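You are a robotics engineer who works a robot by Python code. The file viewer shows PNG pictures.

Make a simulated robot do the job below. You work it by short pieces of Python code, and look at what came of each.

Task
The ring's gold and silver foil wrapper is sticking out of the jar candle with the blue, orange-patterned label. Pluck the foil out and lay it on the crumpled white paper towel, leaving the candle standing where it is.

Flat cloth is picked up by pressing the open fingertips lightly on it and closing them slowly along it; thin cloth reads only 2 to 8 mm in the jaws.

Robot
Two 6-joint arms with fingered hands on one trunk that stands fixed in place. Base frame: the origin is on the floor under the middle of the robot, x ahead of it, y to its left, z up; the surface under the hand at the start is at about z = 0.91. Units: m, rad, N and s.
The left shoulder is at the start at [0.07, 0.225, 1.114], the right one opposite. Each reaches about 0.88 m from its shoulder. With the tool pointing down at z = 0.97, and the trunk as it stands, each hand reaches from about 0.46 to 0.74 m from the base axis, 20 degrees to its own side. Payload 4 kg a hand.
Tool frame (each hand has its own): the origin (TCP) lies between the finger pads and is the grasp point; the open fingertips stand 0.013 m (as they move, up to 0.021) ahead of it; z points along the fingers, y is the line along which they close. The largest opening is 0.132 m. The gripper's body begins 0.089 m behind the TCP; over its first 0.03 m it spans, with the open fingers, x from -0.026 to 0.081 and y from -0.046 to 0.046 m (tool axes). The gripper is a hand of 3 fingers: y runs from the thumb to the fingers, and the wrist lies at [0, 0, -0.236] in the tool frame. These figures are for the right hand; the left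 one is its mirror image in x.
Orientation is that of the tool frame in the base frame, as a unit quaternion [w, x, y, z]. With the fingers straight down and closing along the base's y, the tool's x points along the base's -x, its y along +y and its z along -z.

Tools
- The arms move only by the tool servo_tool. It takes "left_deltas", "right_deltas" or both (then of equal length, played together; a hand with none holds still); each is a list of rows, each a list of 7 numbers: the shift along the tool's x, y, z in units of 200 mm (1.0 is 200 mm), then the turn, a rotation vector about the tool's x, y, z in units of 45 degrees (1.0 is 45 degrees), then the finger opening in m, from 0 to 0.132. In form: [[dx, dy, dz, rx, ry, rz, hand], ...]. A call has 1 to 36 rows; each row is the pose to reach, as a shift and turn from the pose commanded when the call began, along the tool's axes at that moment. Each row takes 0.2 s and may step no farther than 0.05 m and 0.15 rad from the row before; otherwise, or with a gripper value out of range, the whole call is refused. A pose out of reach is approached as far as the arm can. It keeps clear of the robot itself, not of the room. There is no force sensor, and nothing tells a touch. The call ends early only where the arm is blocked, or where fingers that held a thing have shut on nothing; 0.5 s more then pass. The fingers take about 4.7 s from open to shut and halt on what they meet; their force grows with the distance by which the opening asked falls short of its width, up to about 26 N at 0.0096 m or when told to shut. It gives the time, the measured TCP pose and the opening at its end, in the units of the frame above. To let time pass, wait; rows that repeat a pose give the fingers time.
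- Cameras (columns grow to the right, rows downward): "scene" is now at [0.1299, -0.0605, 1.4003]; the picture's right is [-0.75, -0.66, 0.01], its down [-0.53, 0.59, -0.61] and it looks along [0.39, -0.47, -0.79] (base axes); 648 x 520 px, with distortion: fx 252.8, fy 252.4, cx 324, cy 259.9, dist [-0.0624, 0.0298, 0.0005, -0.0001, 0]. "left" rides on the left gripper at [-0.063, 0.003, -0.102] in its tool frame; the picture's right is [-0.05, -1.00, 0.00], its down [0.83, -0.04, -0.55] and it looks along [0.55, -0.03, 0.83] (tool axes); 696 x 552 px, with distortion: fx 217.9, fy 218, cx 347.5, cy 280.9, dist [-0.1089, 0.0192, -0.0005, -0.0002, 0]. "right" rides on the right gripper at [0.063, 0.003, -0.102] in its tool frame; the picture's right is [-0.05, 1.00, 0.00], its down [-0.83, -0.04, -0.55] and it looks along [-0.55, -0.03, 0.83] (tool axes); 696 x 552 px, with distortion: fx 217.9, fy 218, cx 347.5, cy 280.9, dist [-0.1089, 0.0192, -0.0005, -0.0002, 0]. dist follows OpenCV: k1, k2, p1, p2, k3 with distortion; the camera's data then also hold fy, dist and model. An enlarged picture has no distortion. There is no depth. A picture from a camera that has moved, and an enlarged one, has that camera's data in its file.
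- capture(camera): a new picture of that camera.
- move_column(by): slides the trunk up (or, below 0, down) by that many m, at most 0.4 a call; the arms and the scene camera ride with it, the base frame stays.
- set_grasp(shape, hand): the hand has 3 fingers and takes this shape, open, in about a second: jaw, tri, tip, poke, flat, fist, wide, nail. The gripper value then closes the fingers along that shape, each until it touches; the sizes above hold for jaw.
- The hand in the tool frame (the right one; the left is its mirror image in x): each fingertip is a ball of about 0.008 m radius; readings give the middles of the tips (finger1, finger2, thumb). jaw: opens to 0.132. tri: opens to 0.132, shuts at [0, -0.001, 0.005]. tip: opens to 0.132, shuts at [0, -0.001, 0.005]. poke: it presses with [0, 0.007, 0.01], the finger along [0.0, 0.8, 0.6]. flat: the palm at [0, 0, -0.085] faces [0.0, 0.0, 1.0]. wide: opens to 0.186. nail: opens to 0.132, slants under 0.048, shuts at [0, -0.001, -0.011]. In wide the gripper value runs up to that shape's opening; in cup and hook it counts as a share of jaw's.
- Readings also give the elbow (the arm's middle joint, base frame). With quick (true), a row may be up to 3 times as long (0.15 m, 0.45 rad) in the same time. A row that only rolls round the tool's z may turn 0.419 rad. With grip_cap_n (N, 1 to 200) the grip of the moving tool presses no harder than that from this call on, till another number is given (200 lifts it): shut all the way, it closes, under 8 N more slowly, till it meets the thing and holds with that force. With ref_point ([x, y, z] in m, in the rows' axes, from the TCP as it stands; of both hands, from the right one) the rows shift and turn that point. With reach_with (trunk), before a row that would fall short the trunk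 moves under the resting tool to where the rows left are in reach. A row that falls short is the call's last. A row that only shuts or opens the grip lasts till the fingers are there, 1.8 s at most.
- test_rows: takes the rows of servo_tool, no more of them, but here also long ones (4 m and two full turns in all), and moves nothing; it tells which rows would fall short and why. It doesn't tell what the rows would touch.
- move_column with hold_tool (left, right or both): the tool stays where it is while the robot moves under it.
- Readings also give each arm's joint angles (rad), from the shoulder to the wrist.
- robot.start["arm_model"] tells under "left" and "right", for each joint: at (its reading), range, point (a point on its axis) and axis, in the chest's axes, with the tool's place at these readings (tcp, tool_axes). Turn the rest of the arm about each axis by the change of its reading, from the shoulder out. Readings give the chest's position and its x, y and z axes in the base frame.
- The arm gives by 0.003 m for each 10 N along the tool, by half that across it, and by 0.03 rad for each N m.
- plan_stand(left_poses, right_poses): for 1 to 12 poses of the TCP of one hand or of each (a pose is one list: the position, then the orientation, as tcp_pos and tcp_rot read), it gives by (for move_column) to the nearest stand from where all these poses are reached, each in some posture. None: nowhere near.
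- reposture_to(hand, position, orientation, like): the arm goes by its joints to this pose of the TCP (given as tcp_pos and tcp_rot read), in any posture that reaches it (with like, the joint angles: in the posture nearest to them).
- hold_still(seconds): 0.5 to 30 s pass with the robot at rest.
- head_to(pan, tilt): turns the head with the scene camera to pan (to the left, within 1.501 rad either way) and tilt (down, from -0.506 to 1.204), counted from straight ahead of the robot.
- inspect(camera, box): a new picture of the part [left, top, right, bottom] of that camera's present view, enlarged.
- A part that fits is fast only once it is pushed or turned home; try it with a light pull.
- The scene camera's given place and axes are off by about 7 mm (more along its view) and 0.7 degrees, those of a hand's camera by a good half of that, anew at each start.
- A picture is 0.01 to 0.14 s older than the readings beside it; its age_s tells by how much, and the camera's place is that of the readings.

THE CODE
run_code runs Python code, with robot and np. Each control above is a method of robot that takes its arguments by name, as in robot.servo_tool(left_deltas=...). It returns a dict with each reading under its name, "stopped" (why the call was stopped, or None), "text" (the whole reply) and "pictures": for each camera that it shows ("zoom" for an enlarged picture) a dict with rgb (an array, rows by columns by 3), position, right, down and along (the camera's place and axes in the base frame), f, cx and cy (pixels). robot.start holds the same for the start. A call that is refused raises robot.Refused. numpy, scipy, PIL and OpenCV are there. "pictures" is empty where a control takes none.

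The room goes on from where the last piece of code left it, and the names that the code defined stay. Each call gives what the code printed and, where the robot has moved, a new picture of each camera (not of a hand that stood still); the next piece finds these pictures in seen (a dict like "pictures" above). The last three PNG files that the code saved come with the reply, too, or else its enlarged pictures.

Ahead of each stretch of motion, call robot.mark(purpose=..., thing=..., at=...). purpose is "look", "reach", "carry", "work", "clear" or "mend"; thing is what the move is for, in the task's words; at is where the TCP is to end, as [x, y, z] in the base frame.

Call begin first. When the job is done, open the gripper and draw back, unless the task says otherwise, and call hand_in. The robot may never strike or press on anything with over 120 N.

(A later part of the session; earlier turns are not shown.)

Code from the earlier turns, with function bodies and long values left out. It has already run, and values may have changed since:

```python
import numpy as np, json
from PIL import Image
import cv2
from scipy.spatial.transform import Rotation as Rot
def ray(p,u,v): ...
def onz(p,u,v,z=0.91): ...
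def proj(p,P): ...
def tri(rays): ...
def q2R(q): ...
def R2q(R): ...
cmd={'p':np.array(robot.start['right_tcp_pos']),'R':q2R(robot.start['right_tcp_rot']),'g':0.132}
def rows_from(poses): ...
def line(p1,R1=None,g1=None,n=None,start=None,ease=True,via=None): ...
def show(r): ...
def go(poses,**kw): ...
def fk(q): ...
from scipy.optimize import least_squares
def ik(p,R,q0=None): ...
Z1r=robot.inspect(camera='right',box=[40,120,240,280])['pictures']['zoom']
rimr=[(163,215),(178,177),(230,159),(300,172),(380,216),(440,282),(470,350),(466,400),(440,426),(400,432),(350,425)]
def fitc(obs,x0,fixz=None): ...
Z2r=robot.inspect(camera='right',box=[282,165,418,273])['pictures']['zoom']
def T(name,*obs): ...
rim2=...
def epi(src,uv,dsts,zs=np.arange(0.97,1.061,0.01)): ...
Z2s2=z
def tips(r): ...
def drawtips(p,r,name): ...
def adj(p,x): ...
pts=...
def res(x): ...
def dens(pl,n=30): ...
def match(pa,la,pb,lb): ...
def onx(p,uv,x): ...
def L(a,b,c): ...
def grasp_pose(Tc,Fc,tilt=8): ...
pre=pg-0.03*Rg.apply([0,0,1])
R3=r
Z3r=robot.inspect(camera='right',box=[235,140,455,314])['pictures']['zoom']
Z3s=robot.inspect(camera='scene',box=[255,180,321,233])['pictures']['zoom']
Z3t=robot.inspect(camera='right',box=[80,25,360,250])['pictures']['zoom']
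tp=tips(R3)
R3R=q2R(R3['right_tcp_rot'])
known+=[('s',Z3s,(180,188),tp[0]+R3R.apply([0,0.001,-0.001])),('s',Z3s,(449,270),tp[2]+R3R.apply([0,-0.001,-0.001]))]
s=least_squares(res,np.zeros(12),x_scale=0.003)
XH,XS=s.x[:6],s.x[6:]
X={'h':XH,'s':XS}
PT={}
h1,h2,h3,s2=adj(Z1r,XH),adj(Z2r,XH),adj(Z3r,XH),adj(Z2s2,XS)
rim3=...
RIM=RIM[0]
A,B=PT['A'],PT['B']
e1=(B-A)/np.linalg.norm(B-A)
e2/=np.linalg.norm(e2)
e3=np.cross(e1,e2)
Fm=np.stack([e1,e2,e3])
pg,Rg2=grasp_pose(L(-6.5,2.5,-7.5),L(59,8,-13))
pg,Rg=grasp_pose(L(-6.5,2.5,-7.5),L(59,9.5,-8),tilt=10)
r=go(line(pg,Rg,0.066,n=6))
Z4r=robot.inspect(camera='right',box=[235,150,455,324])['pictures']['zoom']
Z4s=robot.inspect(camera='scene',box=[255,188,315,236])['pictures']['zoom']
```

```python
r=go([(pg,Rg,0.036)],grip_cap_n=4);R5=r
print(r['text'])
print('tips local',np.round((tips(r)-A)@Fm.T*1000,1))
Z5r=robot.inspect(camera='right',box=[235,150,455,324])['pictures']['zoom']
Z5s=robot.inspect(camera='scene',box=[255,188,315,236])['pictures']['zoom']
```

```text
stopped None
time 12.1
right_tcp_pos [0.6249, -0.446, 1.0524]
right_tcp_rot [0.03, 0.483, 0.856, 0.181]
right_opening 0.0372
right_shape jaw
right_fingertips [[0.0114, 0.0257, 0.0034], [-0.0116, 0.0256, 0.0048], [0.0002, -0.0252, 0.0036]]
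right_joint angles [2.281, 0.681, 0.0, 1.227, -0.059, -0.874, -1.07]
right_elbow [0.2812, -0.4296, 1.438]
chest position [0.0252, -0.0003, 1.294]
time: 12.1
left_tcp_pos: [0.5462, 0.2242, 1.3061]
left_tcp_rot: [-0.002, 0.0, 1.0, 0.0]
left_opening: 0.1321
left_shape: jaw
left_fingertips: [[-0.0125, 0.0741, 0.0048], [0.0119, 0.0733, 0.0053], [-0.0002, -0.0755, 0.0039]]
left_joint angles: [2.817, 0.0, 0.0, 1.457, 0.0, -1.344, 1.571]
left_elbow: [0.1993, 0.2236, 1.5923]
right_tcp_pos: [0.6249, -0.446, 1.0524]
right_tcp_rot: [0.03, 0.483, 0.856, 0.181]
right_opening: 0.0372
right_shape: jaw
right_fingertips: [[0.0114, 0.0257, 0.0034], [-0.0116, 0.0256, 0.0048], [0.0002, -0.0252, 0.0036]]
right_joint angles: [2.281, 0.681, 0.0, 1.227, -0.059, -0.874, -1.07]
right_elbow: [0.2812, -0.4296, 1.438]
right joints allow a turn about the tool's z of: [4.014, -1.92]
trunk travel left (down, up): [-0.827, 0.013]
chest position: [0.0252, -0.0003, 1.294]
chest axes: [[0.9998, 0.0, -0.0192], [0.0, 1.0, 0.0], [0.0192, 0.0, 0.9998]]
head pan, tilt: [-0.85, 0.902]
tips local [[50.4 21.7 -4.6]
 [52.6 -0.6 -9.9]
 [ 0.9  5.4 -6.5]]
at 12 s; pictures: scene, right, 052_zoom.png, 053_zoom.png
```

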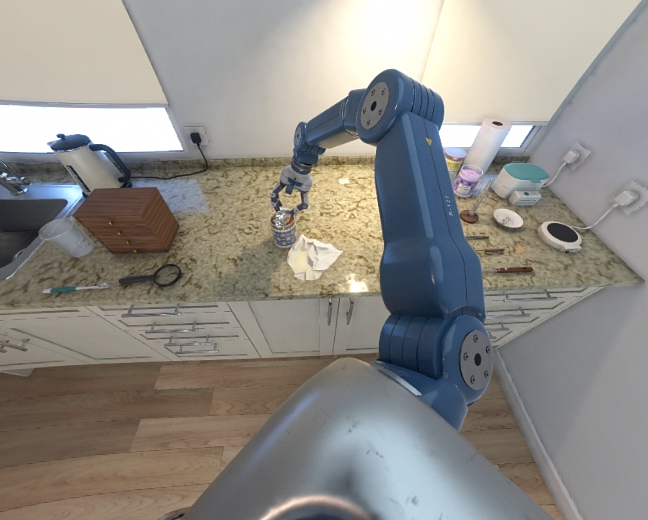

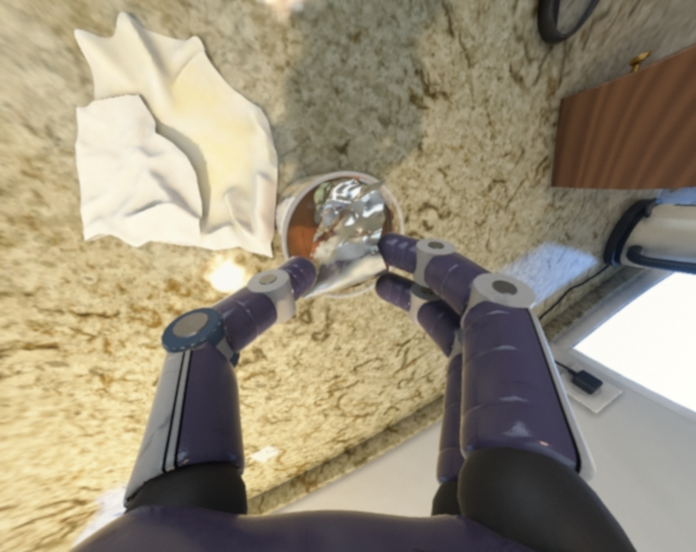

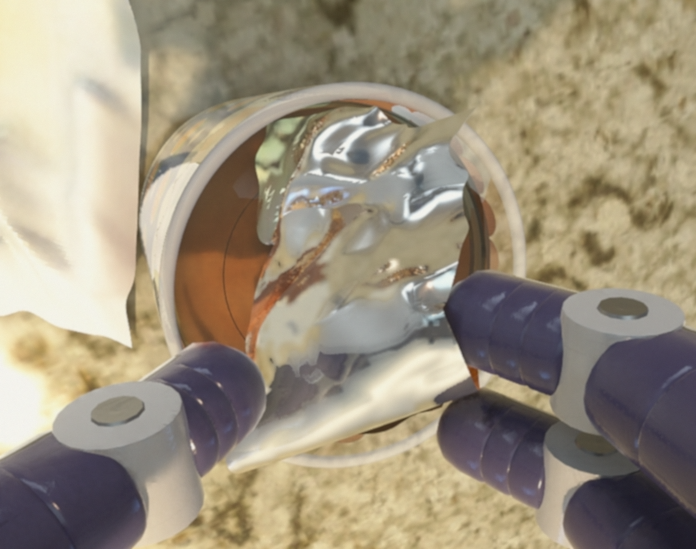

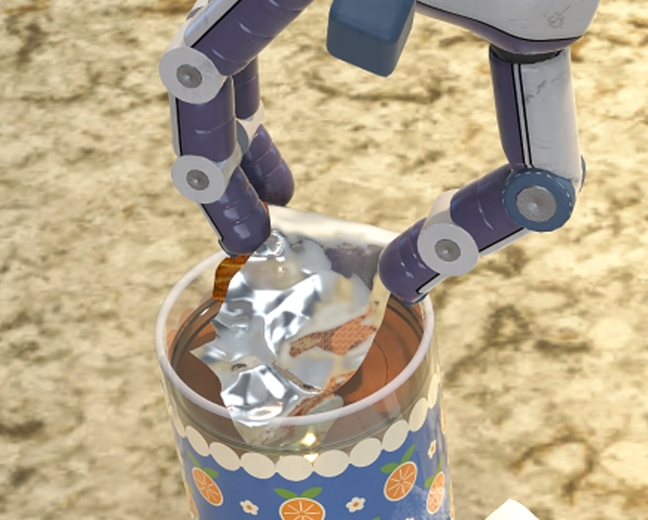

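```python
Z5r2=robot.inspect(camera='right',box=[270,165,430,310])['pictures']['zoom']
Z5s2=robot.inspect(camera='scene',box=[266,202,306,234])['pictures']['zoom']
h5,s5=adj(Z5r,XH),adj(Z5s,XS)
T('C',(h5,(474,107)),(s5,(190,349)))
T('B',(h5,(477,390)),(s5,(270,203)))
h4,s4=adj(Z4r,XH),adj(Z4s,XS)
T('A0',(h4,(204,428)),(s4,(423,260)));T('B0',(h4,(479,441)),(s4,(270,180)));T('C0',(h4,(532,144)),(s4,(156,335)))
for n,z in (('a.png',Z5r2),('b.png',Z5s2)):
    im=Image.fromarray(z['rgb']);im.resize((im.width*2,im.height*2),Image.BICUBIC).save(n)
```

```text
C [ 0.6285 -0.3912  1.0434] [0.0002 0.0002]
B [ 0.64   -0.4349  1.0654] [0.0016 0.0016]
A0 [ 0.6062 -0.4638  1.0433] [0.0002 0.0002]
B0 [ 0.6488 -0.4437  1.0627] [0.0006 0.0006]
C0 [ 0.644  -0.3904  1.0401] [0.0007 0.0007]
at 12 s; pictures: a.png, b.png
```

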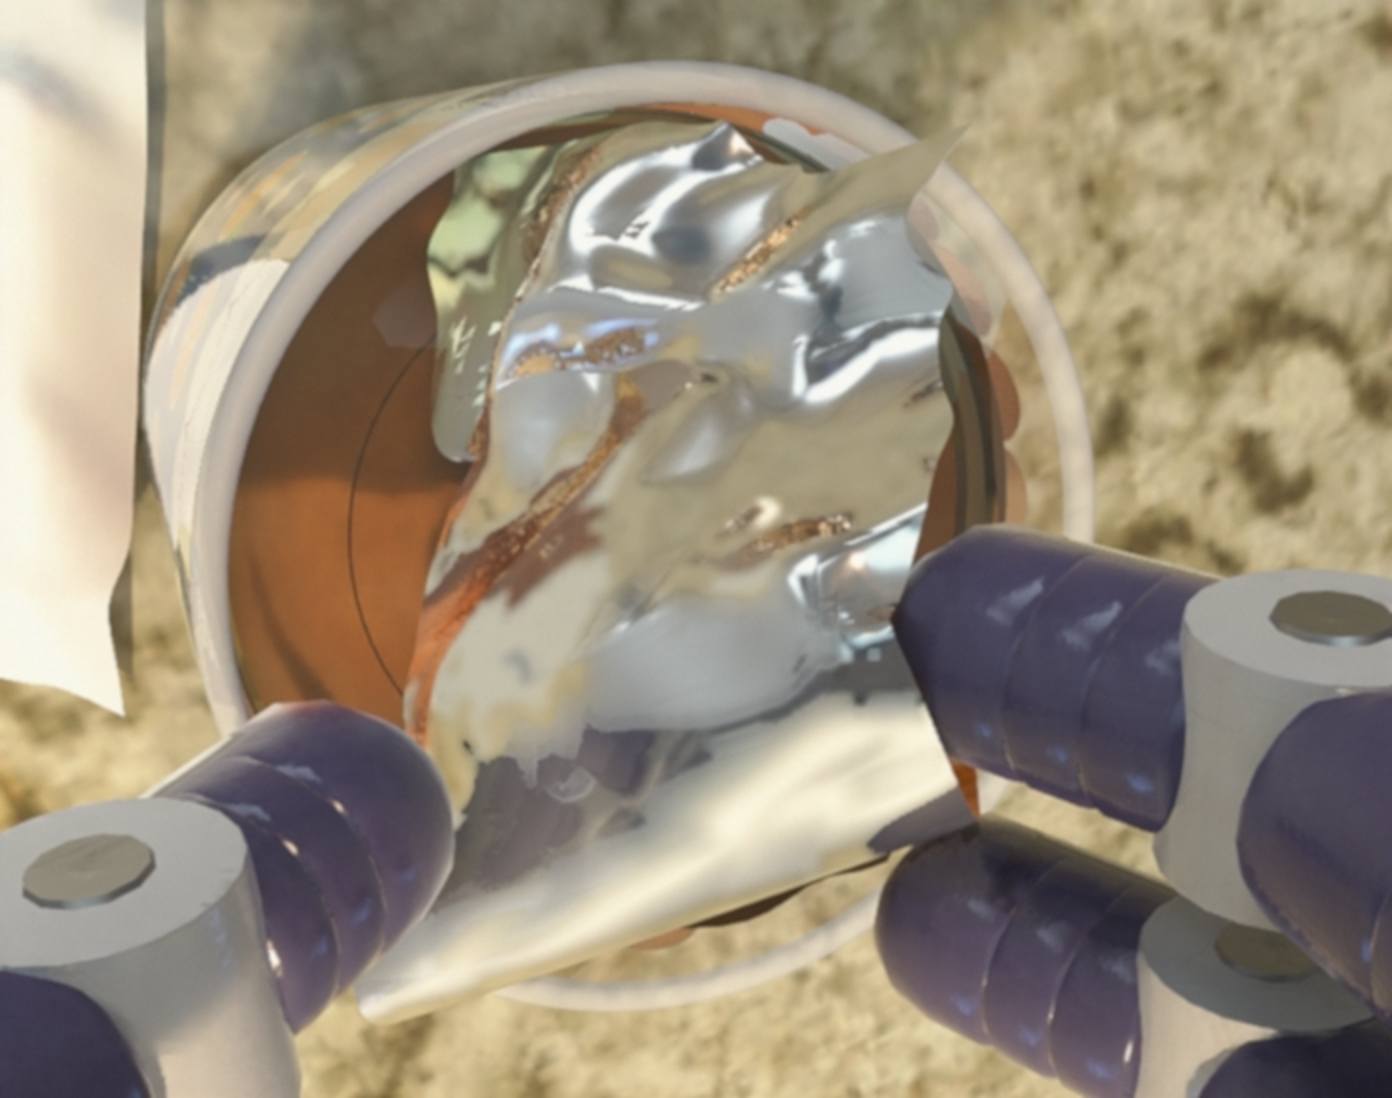

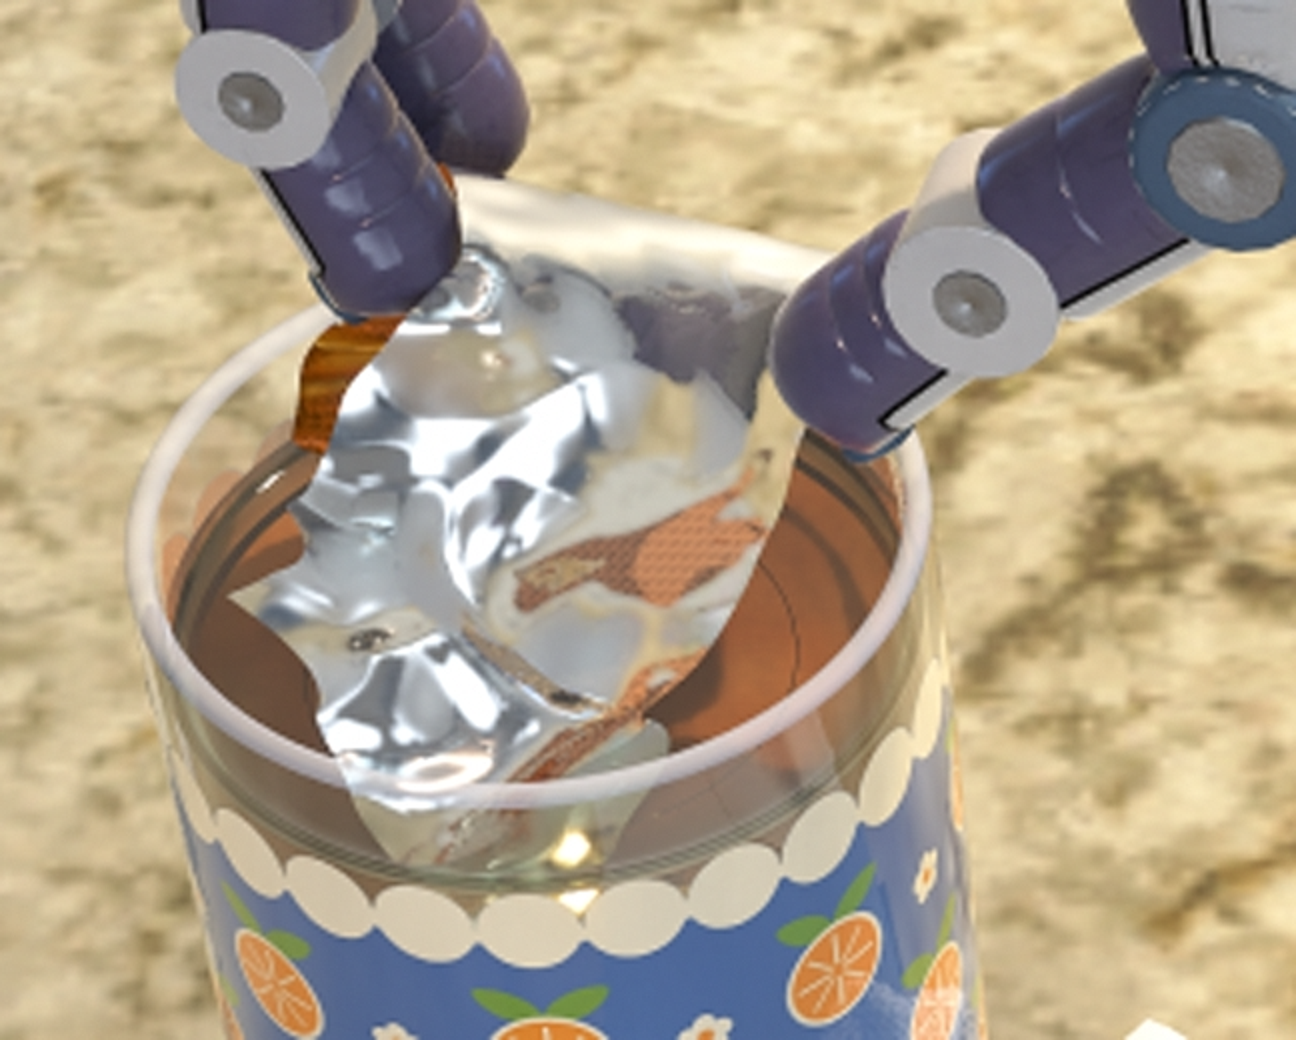

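```python
h52,s52=adj(Z5r2,XH),adj(Z5s2,XS)
M0={'A':PT['A'],'B':PT['B'],'C':PT['C']}
M0['F']=T('F',(h2,(537,320)),(h3,(418,114)),(h4,(412,123)),(h1,(460,318)),(s2,(150,338)))
M0['D']=T('D',(h2,(510,440)),(h3,(487,180)),(h4,(514,205)),(h1,(392,366)),(s2,(137,235)))
M0['E']=T('E',(h2,(369,225)),(h4,(285,228)),(s2,(341,372)),(h1,(356,242)))
M1={}
M1['C']=T('C',(h52,(483.5,62.5)),(s52,(114,298.5)))
M1['F']=T('F',(h52,(363.5,60)),(s52,(158.5,357.5)))
M1['D']=T('D',(h52,(476.5,145)),(s52,(145,253.5)))
M1['E']=T('E',(h52,(223.5,228.5)),(s52,(332.5,365)))
ks=list(M1);c0=np.mean([M0[k] for k in ks],0)
def tf(x,P): return Rot.from_rotvec(x[3:]).apply(P-c0)+c0+x[:3]
oA,dA=ray(h52,186,510)
def f(x): return np.r_[np.ravel([tf(x,M0[k])-M1[k] for k in ks]),np.cross(tf(x,M0['A'])-oA,dA)]
s=least_squares(f,np.zeros(6));xf=s.x;print(xf[:3],np.degrees(xf[3:]),np.round(s.fun*1000,1))
for k in M0: print(k,tf(xf,M0[k]),2*proj(h52,tf(xf,M0[k])),2*proj(s52,tf(xf,M0[k])))
tl=Rot.from_rotvec(xf[3:]).inv().apply(tips(R5)-c0-xf[:3])+c0
print('tips in foil frame',np.round((tl-A)@Fm.T*1000,1))
```

```text
F [ 0.6317 -0.394   1.0223] [0.0019 0.0018 0.0039 0.0043 0.004 ]
D [ 0.6443 -0.4021  1.0431] [0.0002 0.0003 0.001  0.0001 0.0008]
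E [ 0.6144 -0.4254  1.0076] [0.0003 0.0013 0.0014 0.0007]
C [ 0.6291 -0.3911  1.042 ] [0.0004 0.0004]
F [ 0.6194 -0.395   1.0277] [0.0022 0.0022]
D [ 0.6318 -0.402   1.0454] [0.0007 0.0007]
E [ 0.6125 -0.4305  1.0058] [0.0005 0.0005]
[-0.0103 -0.0015  0.002 ] [ 6.883  -1.0301 19.7281] [-0.4 -0.1  1.3 -1.  -1.  -2.3  1.2  0.2  0.2  0.2  1.1  0.8  0.2 -0.1
  0.1]
A [ 0.616  -0.4724  1.0403] [[ 369.3169 1022.1296]] [[893.3087 271.8778]]
B [ 0.6504 -0.4425  1.0612] [[982.928  925.5969]] [[436.9779 108.4284]]
C [ 0.6288 -0.3912  1.0434] [[966.2375 123.7963]] [[225.6133 585.9259]]
F [ 0.6185 -0.396   1.0254] [[728.8158 122.5658]] [[353.8928 738.3002]]
D [ 0.6331 -0.4018  1.0456] [[957.9855 295.0137]] [[273.5417 496.9533]]
E [ 0.6127 -0.4294  1.0065] [[450.3729 449.6353]] [[649.6938 728.9101]]
tips in foil frame [[54.  20.3 -5.8]
 [49.5 -2.3 -6.2]
 [ 2.  18.9 -2.5]]
at 12 s; pictures: none, as the robot has not moved
```

```python
c=robot.capture(camera='right');print(c['text']);print(list(c.keys()))
t=robot.test_rows(right_deltas=[[0,0,0,0,0,0,0.036]]);print(t['text']);show(t)
Z5r3=robot.inspect(camera='right',box=[295,220,411,312])['pictures']['zoom']
```

```text
taken
['stopped', 'text', 'taken', 'pictures']
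every row is in reach
right fingertips at the last pose, as now bent (base frame): [[0.639, -0.424, 1.059], [0.652, -0.444, 1.056], [0.607, -0.456, 1.043]]
stopped None
at 12 s; pictures: scene, 059_zoom.png
```

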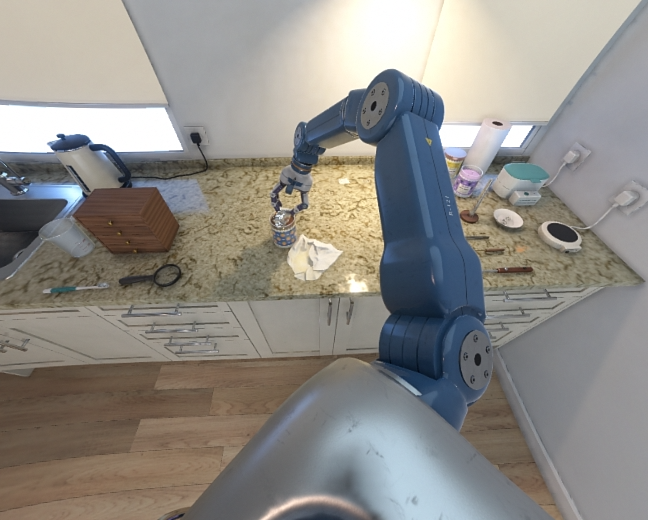

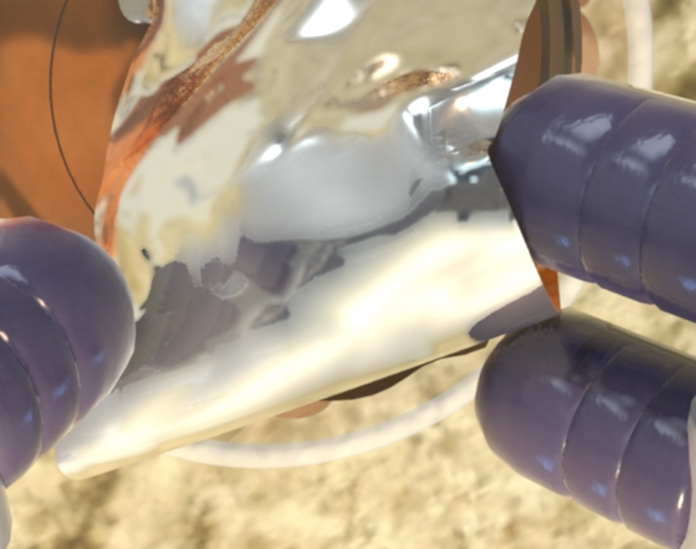

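```python
r=robot.hold_still(seconds=0.5);show(r);R6=r
print(tips(r))
Z6r=robot.inspect(camera='right',box=[235,150,455,324])['pictures']['zoom']
Z6s=robot.inspect(camera='scene',box=[255,188,315,236])['pictures']['zoom']
```

```text
stopped None
time 12.9
right_tcp_pos [0.6248, -0.446, 1.0524]
right_tcp_rot [0.03, 0.483, 0.856, 0.181]
right_opening 0.0338
right_shape jaw
right_fingertips [[0.0121, 0.0236, 0.0051], [-0.012, 0.0242, 0.0046], [-0.0001, -0.0233, 0.0031]]
right_joint angles [2.281, 0.681, 0.0, 1.227, -0.059, -0.874, -1.07]
right_elbow [0.2812, -0.4296, 1.438]
chest position [0.0252, -0.0002, 1.294]
[[ 0.6388 -0.4234  1.0571]
 [ 0.652  -0.4434  1.0548]
 [ 0.6065 -0.4561  1.0416]]
at 13 s; pictures: scene, 062_zoom.png, 063_zoom.png
```

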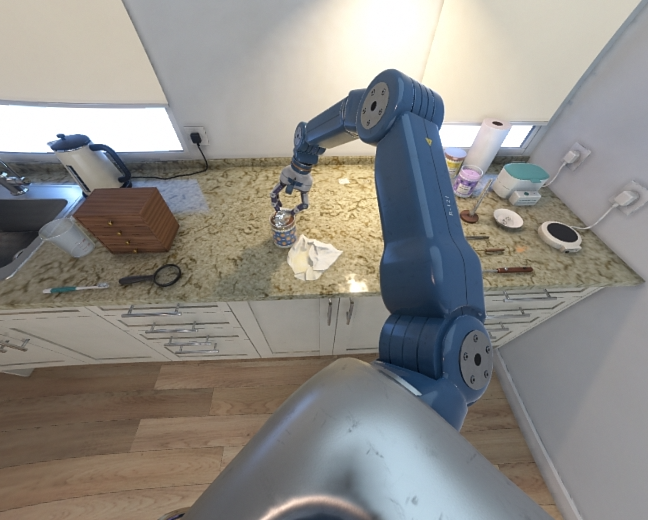

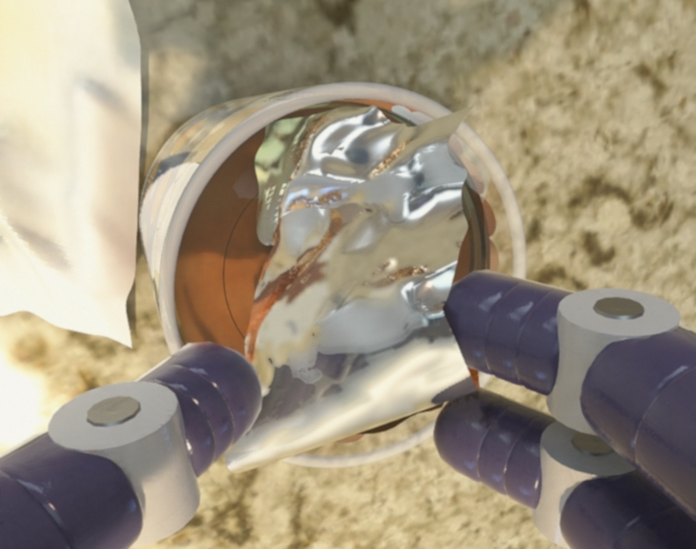

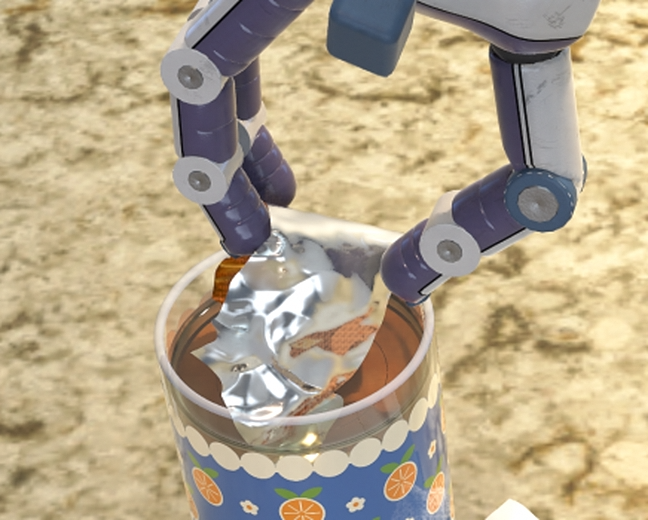

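```python
p1=pg+np.array([0,-0.002,0.022])
robot.mark(purpose='carry',thing='foil wrapper',at=[float(v) for v in p1])
r=go(line(p1,Rg,0.036,n=5));R7=r
Z7r=robot.inspect(camera='right',box=[235,150,455,324])['pictures']['zoom']
Z7s=robot.inspect(camera='scene',box=[255,188,315,236])['pictures']['zoom']
```

```text
stopped stopped in row 1 (right hand): the held thing left the tool; the commanded pose is now the measured one
time 13.3
right_tcp_pos [0.6248, -0.446, 1.0524]
right_tcp_rot [0.03, 0.483, 0.856, 0.181]
right_opening 0.035
right_shape jaw
right_fingertips [[0.0119, 0.0261, 0.0053], [-0.0119, 0.0256, 0.0048], [0.0005, -0.0266, 0.0037]]
right_joint angles [2.281, 0.681, 0.0, 1.227, -0.059, -0.874, -1.07]
right_elbow [0.2812, -0.4296, 1.438]
chest position [0.0252, -0.0003, 1.294]
at 13 s; pictures: scene, 066_zoom.png, 067_zoom.png
```

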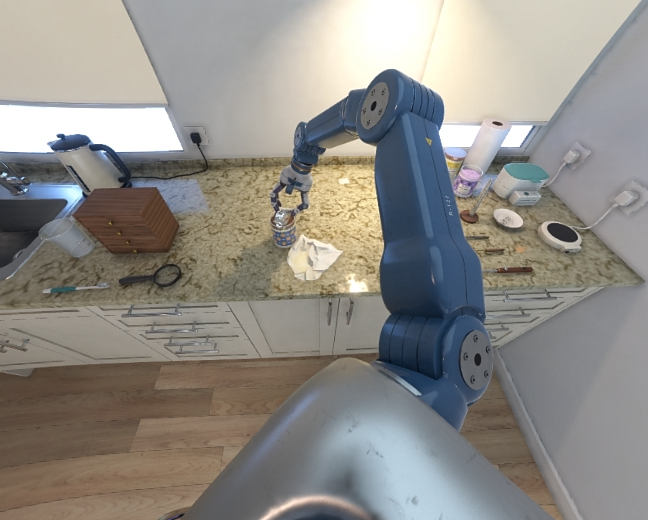

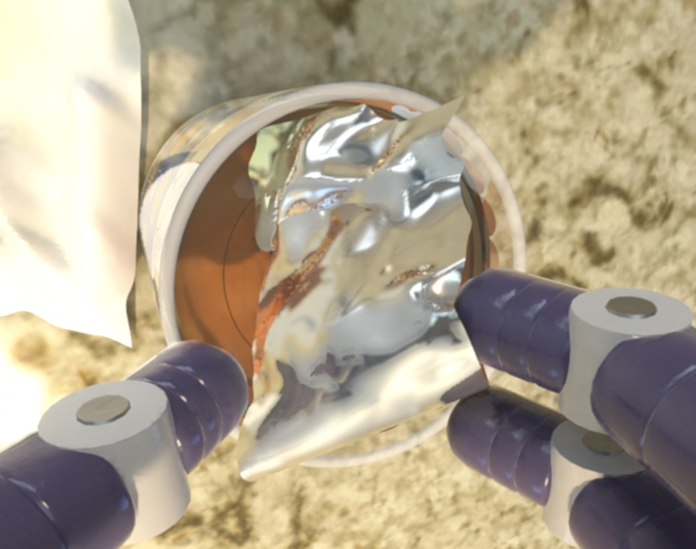

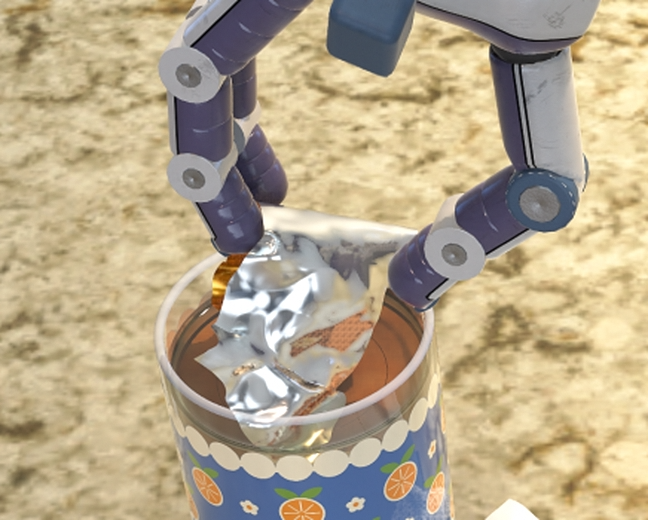

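```python
cmd['p']=np.array(R7['right_tcp_pos']);cmd['R']=q2R(R7['right_tcp_rot'])
robot.mark(purpose='reach',thing='foil wrapper in the jar candle',at=[float(v) for v in cmd['p']])
r=go([(cmd['p'],cmd['R'],0.0)],grip_cap_n=4);R8=r
Z8r=robot.inspect(camera='right',box=[235,150,455,324])['pictures']['zoom']
Z8s=robot.inspect(camera='scene',box=[255,188,315,236])['pictures']['zoom']
```

```text
stopped None
time 15.3
right_tcp_pos [0.6248, -0.446, 1.0524]
right_tcp_rot [0.03, 0.483, 0.856, 0.181]
right_opening 0.0
right_shape jaw
right_fingertips [[0.0122, 0.0052, 0.006], [-0.0117, 0.0054, 0.0071], [-0.0008, -0.0052, 0.0043]]
right_joint angles [2.281, 0.681, 0.0, 1.227, -0.059, -0.874, -1.07]
right_elbow [0.2812, -0.4296, 1.438]
chest position [0.0252, -0.0003, 1.294]
at 15 s; pictures: scene, right, 070_zoom.png, 071_zoom.png
```

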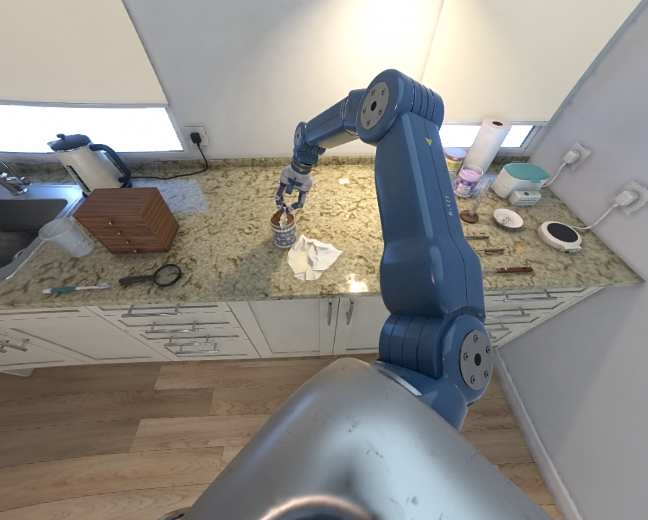

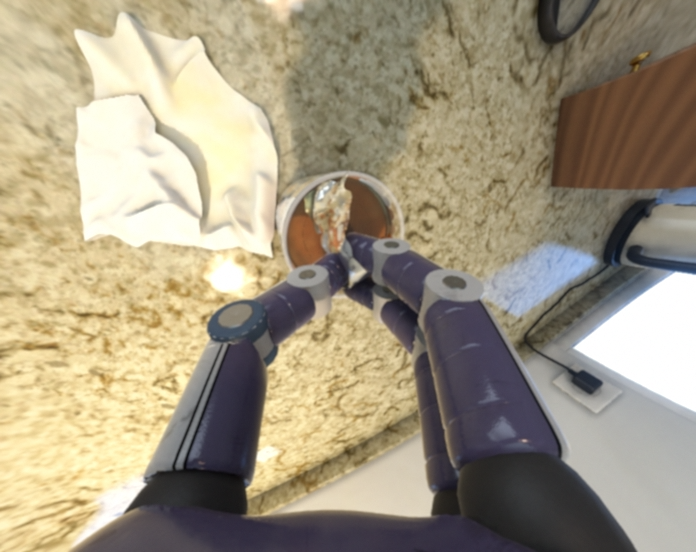

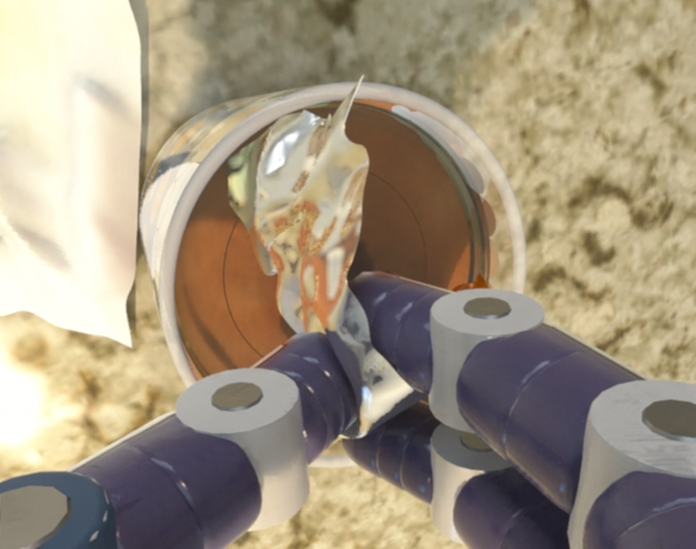

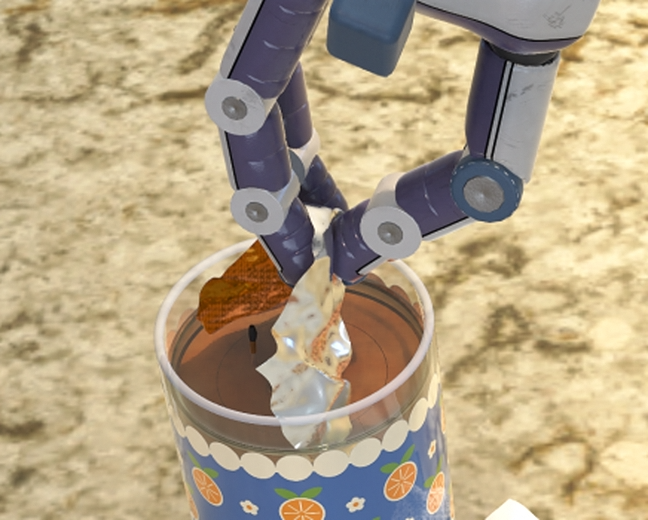

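```python
p1=cmd['p']+np.array([0,-0.003,0.055])
robot.mark(purpose='carry',thing='foil wrapper',at=[float(v) for v in p1])
r=go(line(p1,None,0.0,n=8));R9=r
Z9r=robot.inspect(camera='right',box=[235,140,455,314])['pictures']['zoom']
Z9s=robot.inspect(camera='scene',box=[245,178,325,242])['pictures']['zoom']
```

```text
stopped None
time 17.3
right_tcp_pos [0.6257, -0.4482, 1.1101]
right_tcp_rot [0.03, 0.483, 0.856, 0.181]
right_opening 0.0
right_shape jaw
right_fingertips [[0.0122, 0.0052, 0.006], [-0.0117, 0.0054, 0.0071], [-0.0008, -0.0052, 0.0043]]
right_joint angles [2.389, 0.679, 0.0, 1.213, -0.124, -0.977, -1.0]
right_elbow [0.2636, -0.4248, 1.4571]
chest position [0.0252, -0.0002, 1.294]
at 17 s; pictures: scene, right, 074_zoom.png, 075_zoom.png
```

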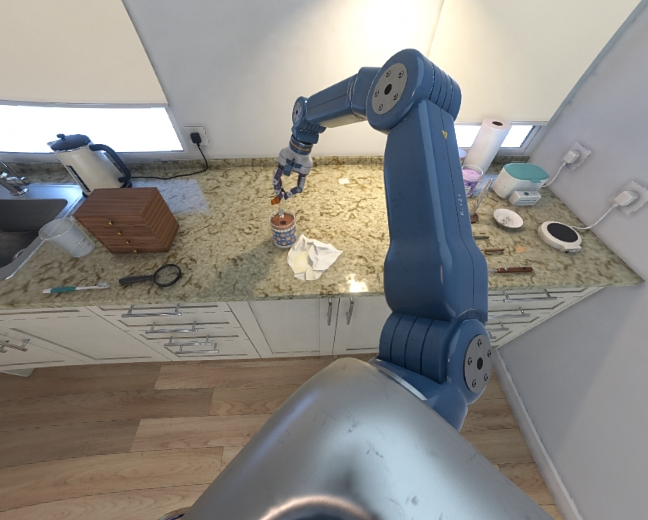

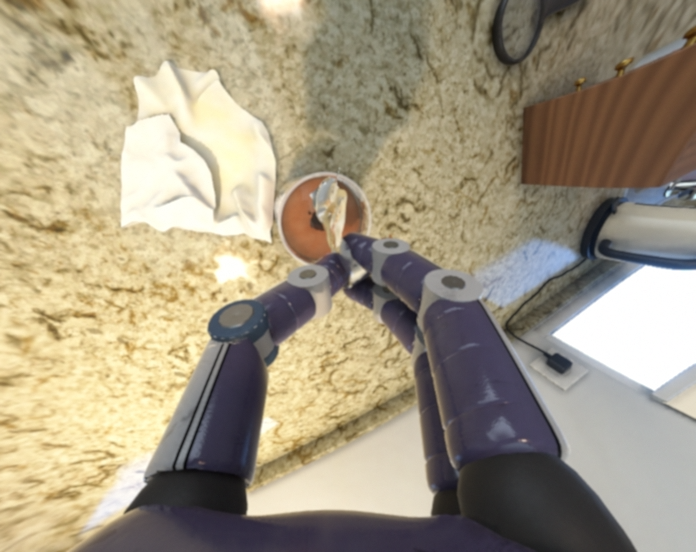

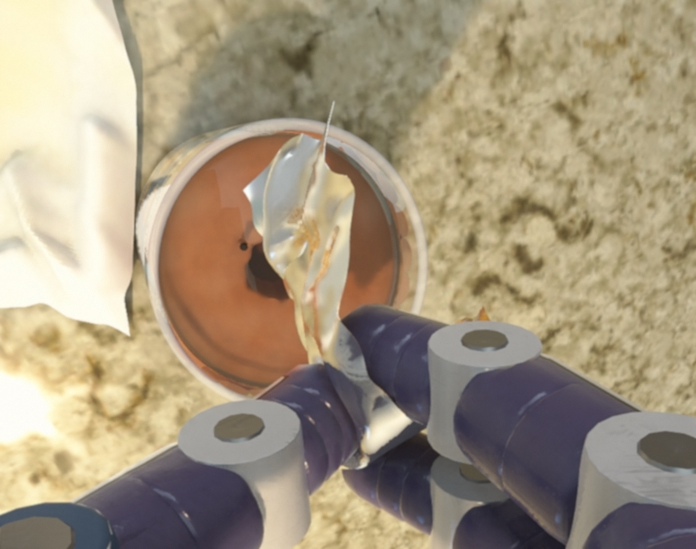

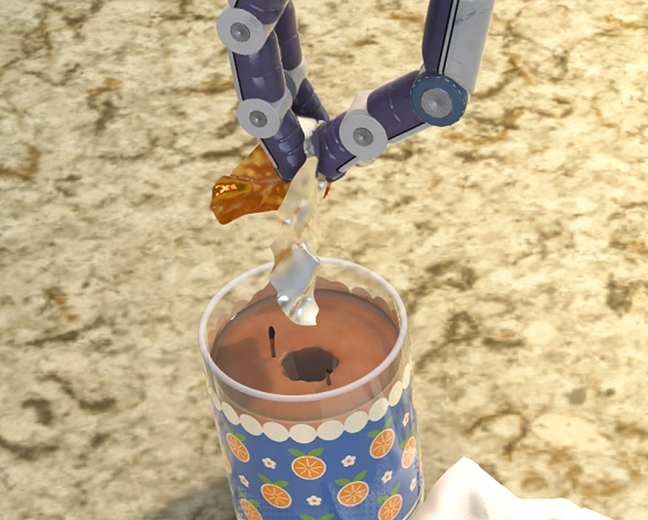

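```python
h9,s9=adj(Z9r,XH),adj(Z9s,XS)
p9=np.array(R9['right_tcp_pos']);R9R=q2R(R9['right_tcp_rot'])
H={}
H['C']=T('C',(h9,(334,101)),(s9,(271,253)))
H['G']=T('G',(h9,(244,189)),(s9,(316,324)))
H['back']=T('back',(h9,(484,305)),(s9,(209,207)))
H['back2']=T('back2',(h9,(484,305)),(s9,(222,226)))
for k,v in H.items(): print(k,v-p9,R9R.inv().apply(v-p9))
ol=[(222,27),(255,52),(330,66),(352,56),(372,90),(420,160),(497,225),(532,330),(529,527),(470,510),(389,499),(290,490),(265,497),(205,475),(157,484),(136,290),(137,220),(165,203),(142,78),(200,74)]
ht=adj(Z3t,XH);OL=np.array([onz(ht,*uv,0.922)[:2] for uv in ol],np.float32);print(OL)
m=cv2.moments(OL*1000);print('centroid',m['m10']/m['m00'],m['m01']/m['m00'])
for c in [(500,-435),(505,-430),(510,-425),(520,-420)]: print(c,cv2.pointPolygonTest(OL*1000,c,True))
print('rim now',fitc([(h9,[(280,124),(190,165),(152,250),(175,340),(235,390),(418,290),(405,195),(350,138)])],[0.635,-0.44,0.04,1.0],1.024))
z=robot.inspect(camera='scene',box=[264,188,308,223])['pictures']['zoom']
```

```text
C [ 0.6021 -0.4004  1.0988] [0.0006 0.0006]
G [ 0.6028 -0.4171  1.0521] [0. 0.]
back [ 0.6596 -0.417   1.078 ] [0.0003 0.0003]
back2 [ 0.6604 -0.4182  1.0701] [0.0042 0.0042]
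C [-0.0236  0.0478 -0.0113] [ 0.0512 -0.0007  0.0186]
G [-0.0229  0.0311 -0.058 ] [ 0.0311 -0.0238  0.0577]
back [ 0.0339  0.0312 -0.0321] [0.0042 0.0314 0.0464]
back2 [ 0.0347  0.03   -0.04  ] [0.0017 0.0288 0.0536]
[[ 0.4498 -0.355 ]
 [ 0.4593 -0.3561]
 [ 0.481  -0.3466]
 [ 0.487  -0.3398]
 [ 0.4948 -0.3455]
 [ 0.5146 -0.3571]
 [ 0.5475 -0.3626]
 [ 0.5737 -0.3938]
 [ 0.6032 -0.4875]
 [ 0.571  -0.4898]
 [ 0.5327 -0.4988]
 [ 0.4913 -0.5108]
 [ 0.4821 -0.5182]
 [ 0.4589 -0.5167]
 [ 0.4426 -0.5279]
 [ 0.4317 -0.4505]
 [ 0.4308 -0.4261]
 [ 0.4384 -0.4161]
 [ 0.4301 -0.382 ]
 [ 0.4451 -0.3715]]
centroid 505.2543025142188 -434.5316971278529
(500, -435) 64.47183897063212
(505, -430) 68.074109989916
(510, -425) 67.71749214449505
(520, -420) 57.97525168323501
rim now (array([ 0.6306, -0.4309,  0.0403,  1.    ]), np.float64(0.00035342416615692114))
at 17 s; pictures: 077_zoom.png
```

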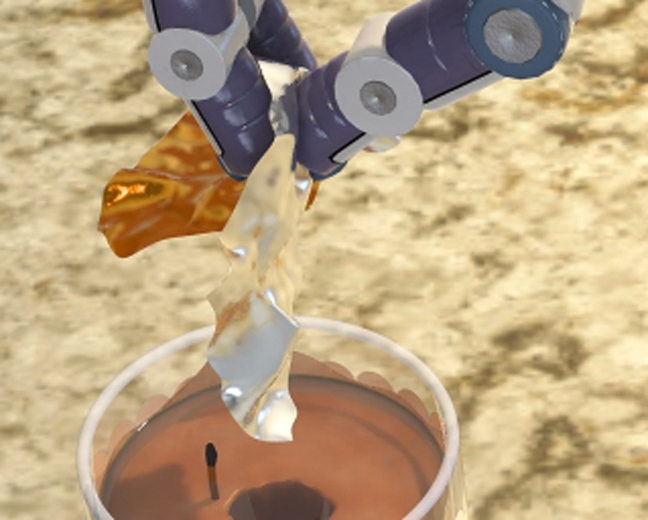

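```python
cmd['p']=cmd['p']+np.array([0.0005,0.0004,0.0015])
az=np.radians(30);el=np.radians(-4)
y=np.array([np.cos(az)*np.cos(el),np.sin(az)*np.cos(el),np.sin(el)]);x=np.array([-np.sin(az),np.cos(az),0]);Rp=Rot.from_matrix(np.stack([x,y,np.cross(x,y)],1))
pp=np.array([0.509,-0.441,0.978])
ps=line(pp,Rp,0.0,n=14,via=(0.497,-0.441,1.118))
print(robot.test_rows(right_deltas=rows_from(ps))['text'])
for p,R,g in ps:
    b=p+R.apply([0.003,0.032,0.054]);print(np.round([np.linalg.norm(b[:2]-RIM[:2])-0.043,b[2]-1.026],3),end=' ')
robot.mark(purpose='carry',thing='foil wrapper onto the crumpled white paper towel',at=[float(v) for v in pp])
r=go(ps);R10=r
Z10r=robot.inspect(camera='right',box=[200,90,500,328])['pictures']['zoom']
Z10s=robot.inspect(camera='scene',box=[262,208,358,285])['pictures']['zoom']
Z10l=robot.inspect(camera='left',box=[560,140,696,250])['pictures']['zoom']
```

```text
every row is in reach
right fingertips at the last pose, as now bent (base frame): [[0.507, -0.429, 0.971], [0.52, -0.449, 0.97], [0.504, -0.444, 0.972]]
[-0.011  0.044] [-0.019  0.043] [-0.027  0.042] [-0.022  0.038] [-0.006  0.031] [0.011 0.021] [0.027 0.006] [ 0.039 -0.012] [ 0.048 -0.033] [ 0.053 -0.054] [ 0.056 -0.074] [ 0.057 -0.09 ] [ 0.057 -0.1  ] [ 0.056 -0.104] stopped None
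time 20.5
right_tcp_pos [0.5093, -0.4406, 0.9781]
right_tcp_rot [-0.021, 0.499, 0.866, -0.031]
right_opening 0.0
right_shape jaw
right_fingertips [[0.0122, 0.0052, 0.006], [-0.0117, 0.0054, 0.0071], [-0.0008, -0.0052, 0.0043]]
right_joint angles [2.33, 0.667, 0.0, 1.625, -0.745, -0.768, -0.443]
right_elbow [0.2713, -0.4233, 1.4478]
chest position [0.0255, -0.0, 1.294]
at 21 s; pictures: scene, right, 080_zoom.png, 081_zoom.png, 082_zoom.png
```

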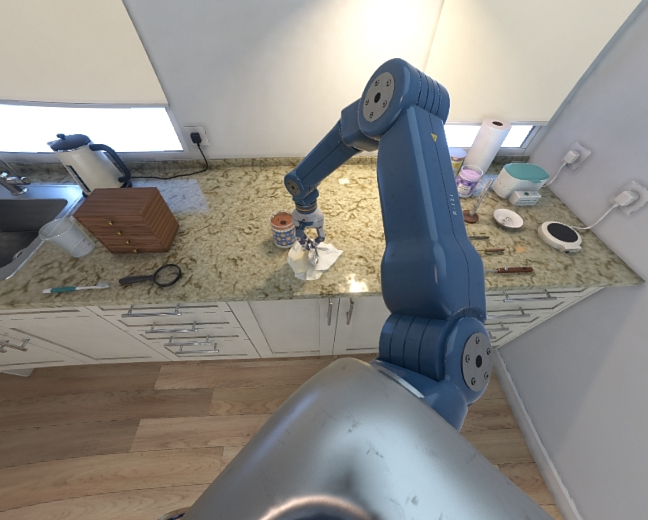

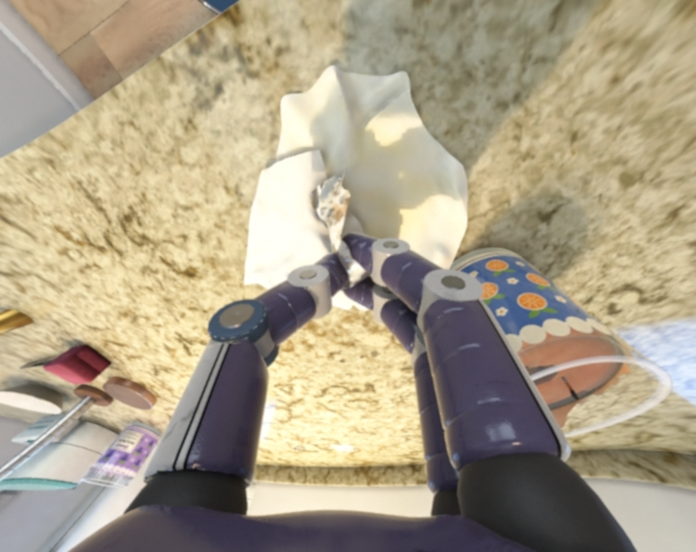

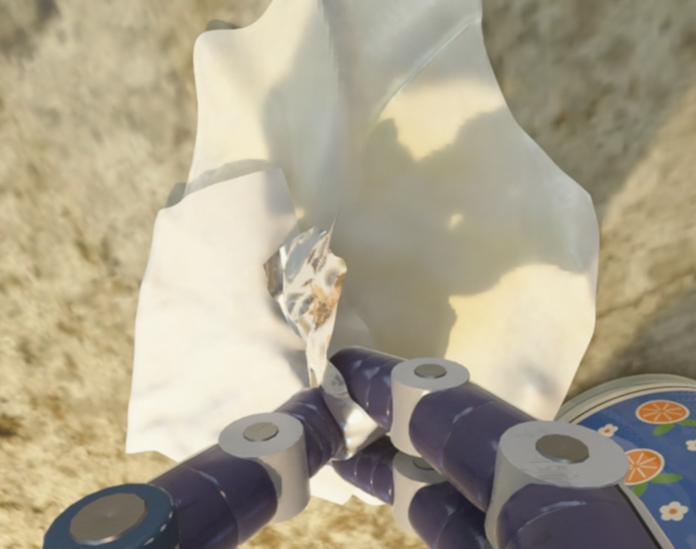

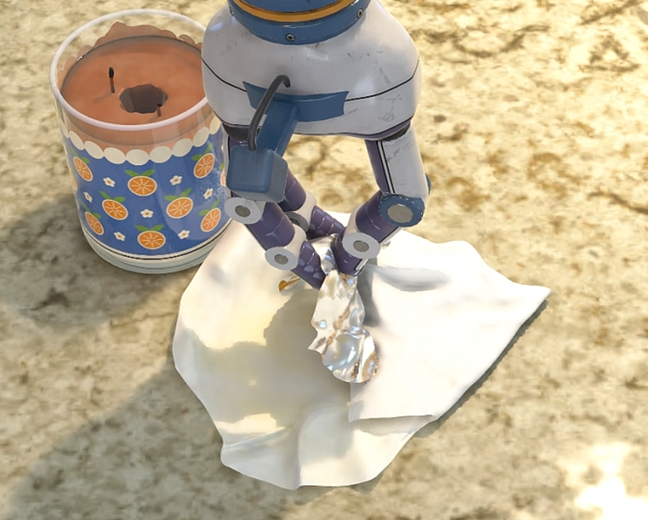

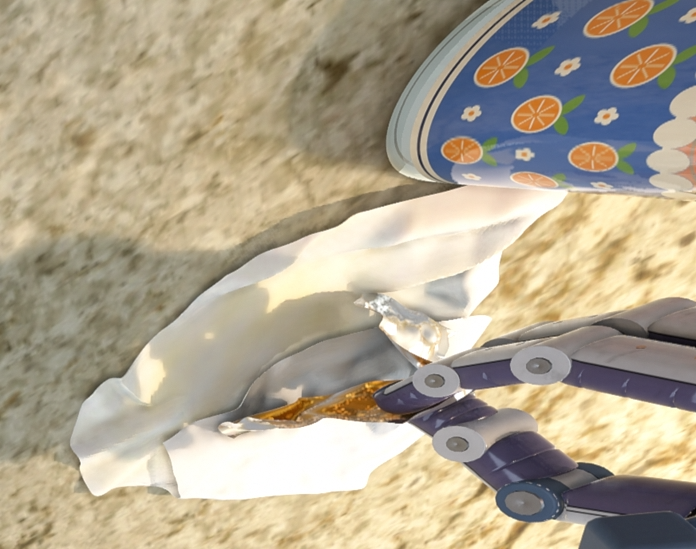

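```python
robot.mark(purpose='clear',thing='foil wrapper on the paper towel',at=[float(v) for v in pp])
r=go([(pp,Rp,0.036),(pp,Rp,0.072)]);R11=r
Z11r=robot.inspect(camera='right',box=[200,110,500,348])['pictures']['zoom']
Z11s=robot.inspect(camera='scene',box=[262,208,358,285])['pictures']['zoom']
Z11l=robot.inspect(camera='left',box=[560,140,696,250])['pictures']['zoom']
```

```text
stopped None
time 22.1
right_tcp_pos [0.509, -0.4408, 0.9779]
right_tcp_rot [-0.02, 0.499, 0.866, -0.029]
right_opening 0.0712
right_shape jaw
right_fingertips [[0.0127, 0.0436, 0.0051], [-0.0122, 0.0445, 0.0058], [0.0004, -0.0454, 0.0043]]
right_joint angles [2.332, 0.667, 0.0, 1.625, -0.747, -0.766, -0.442]
right_elbow [0.272, -0.4258, 1.4474]
chest position [0.0252, -0.0003, 1.294]
at 22 s; pictures: scene, right, 085_zoom.png, 086_zoom.png, 087_zoom.png
```

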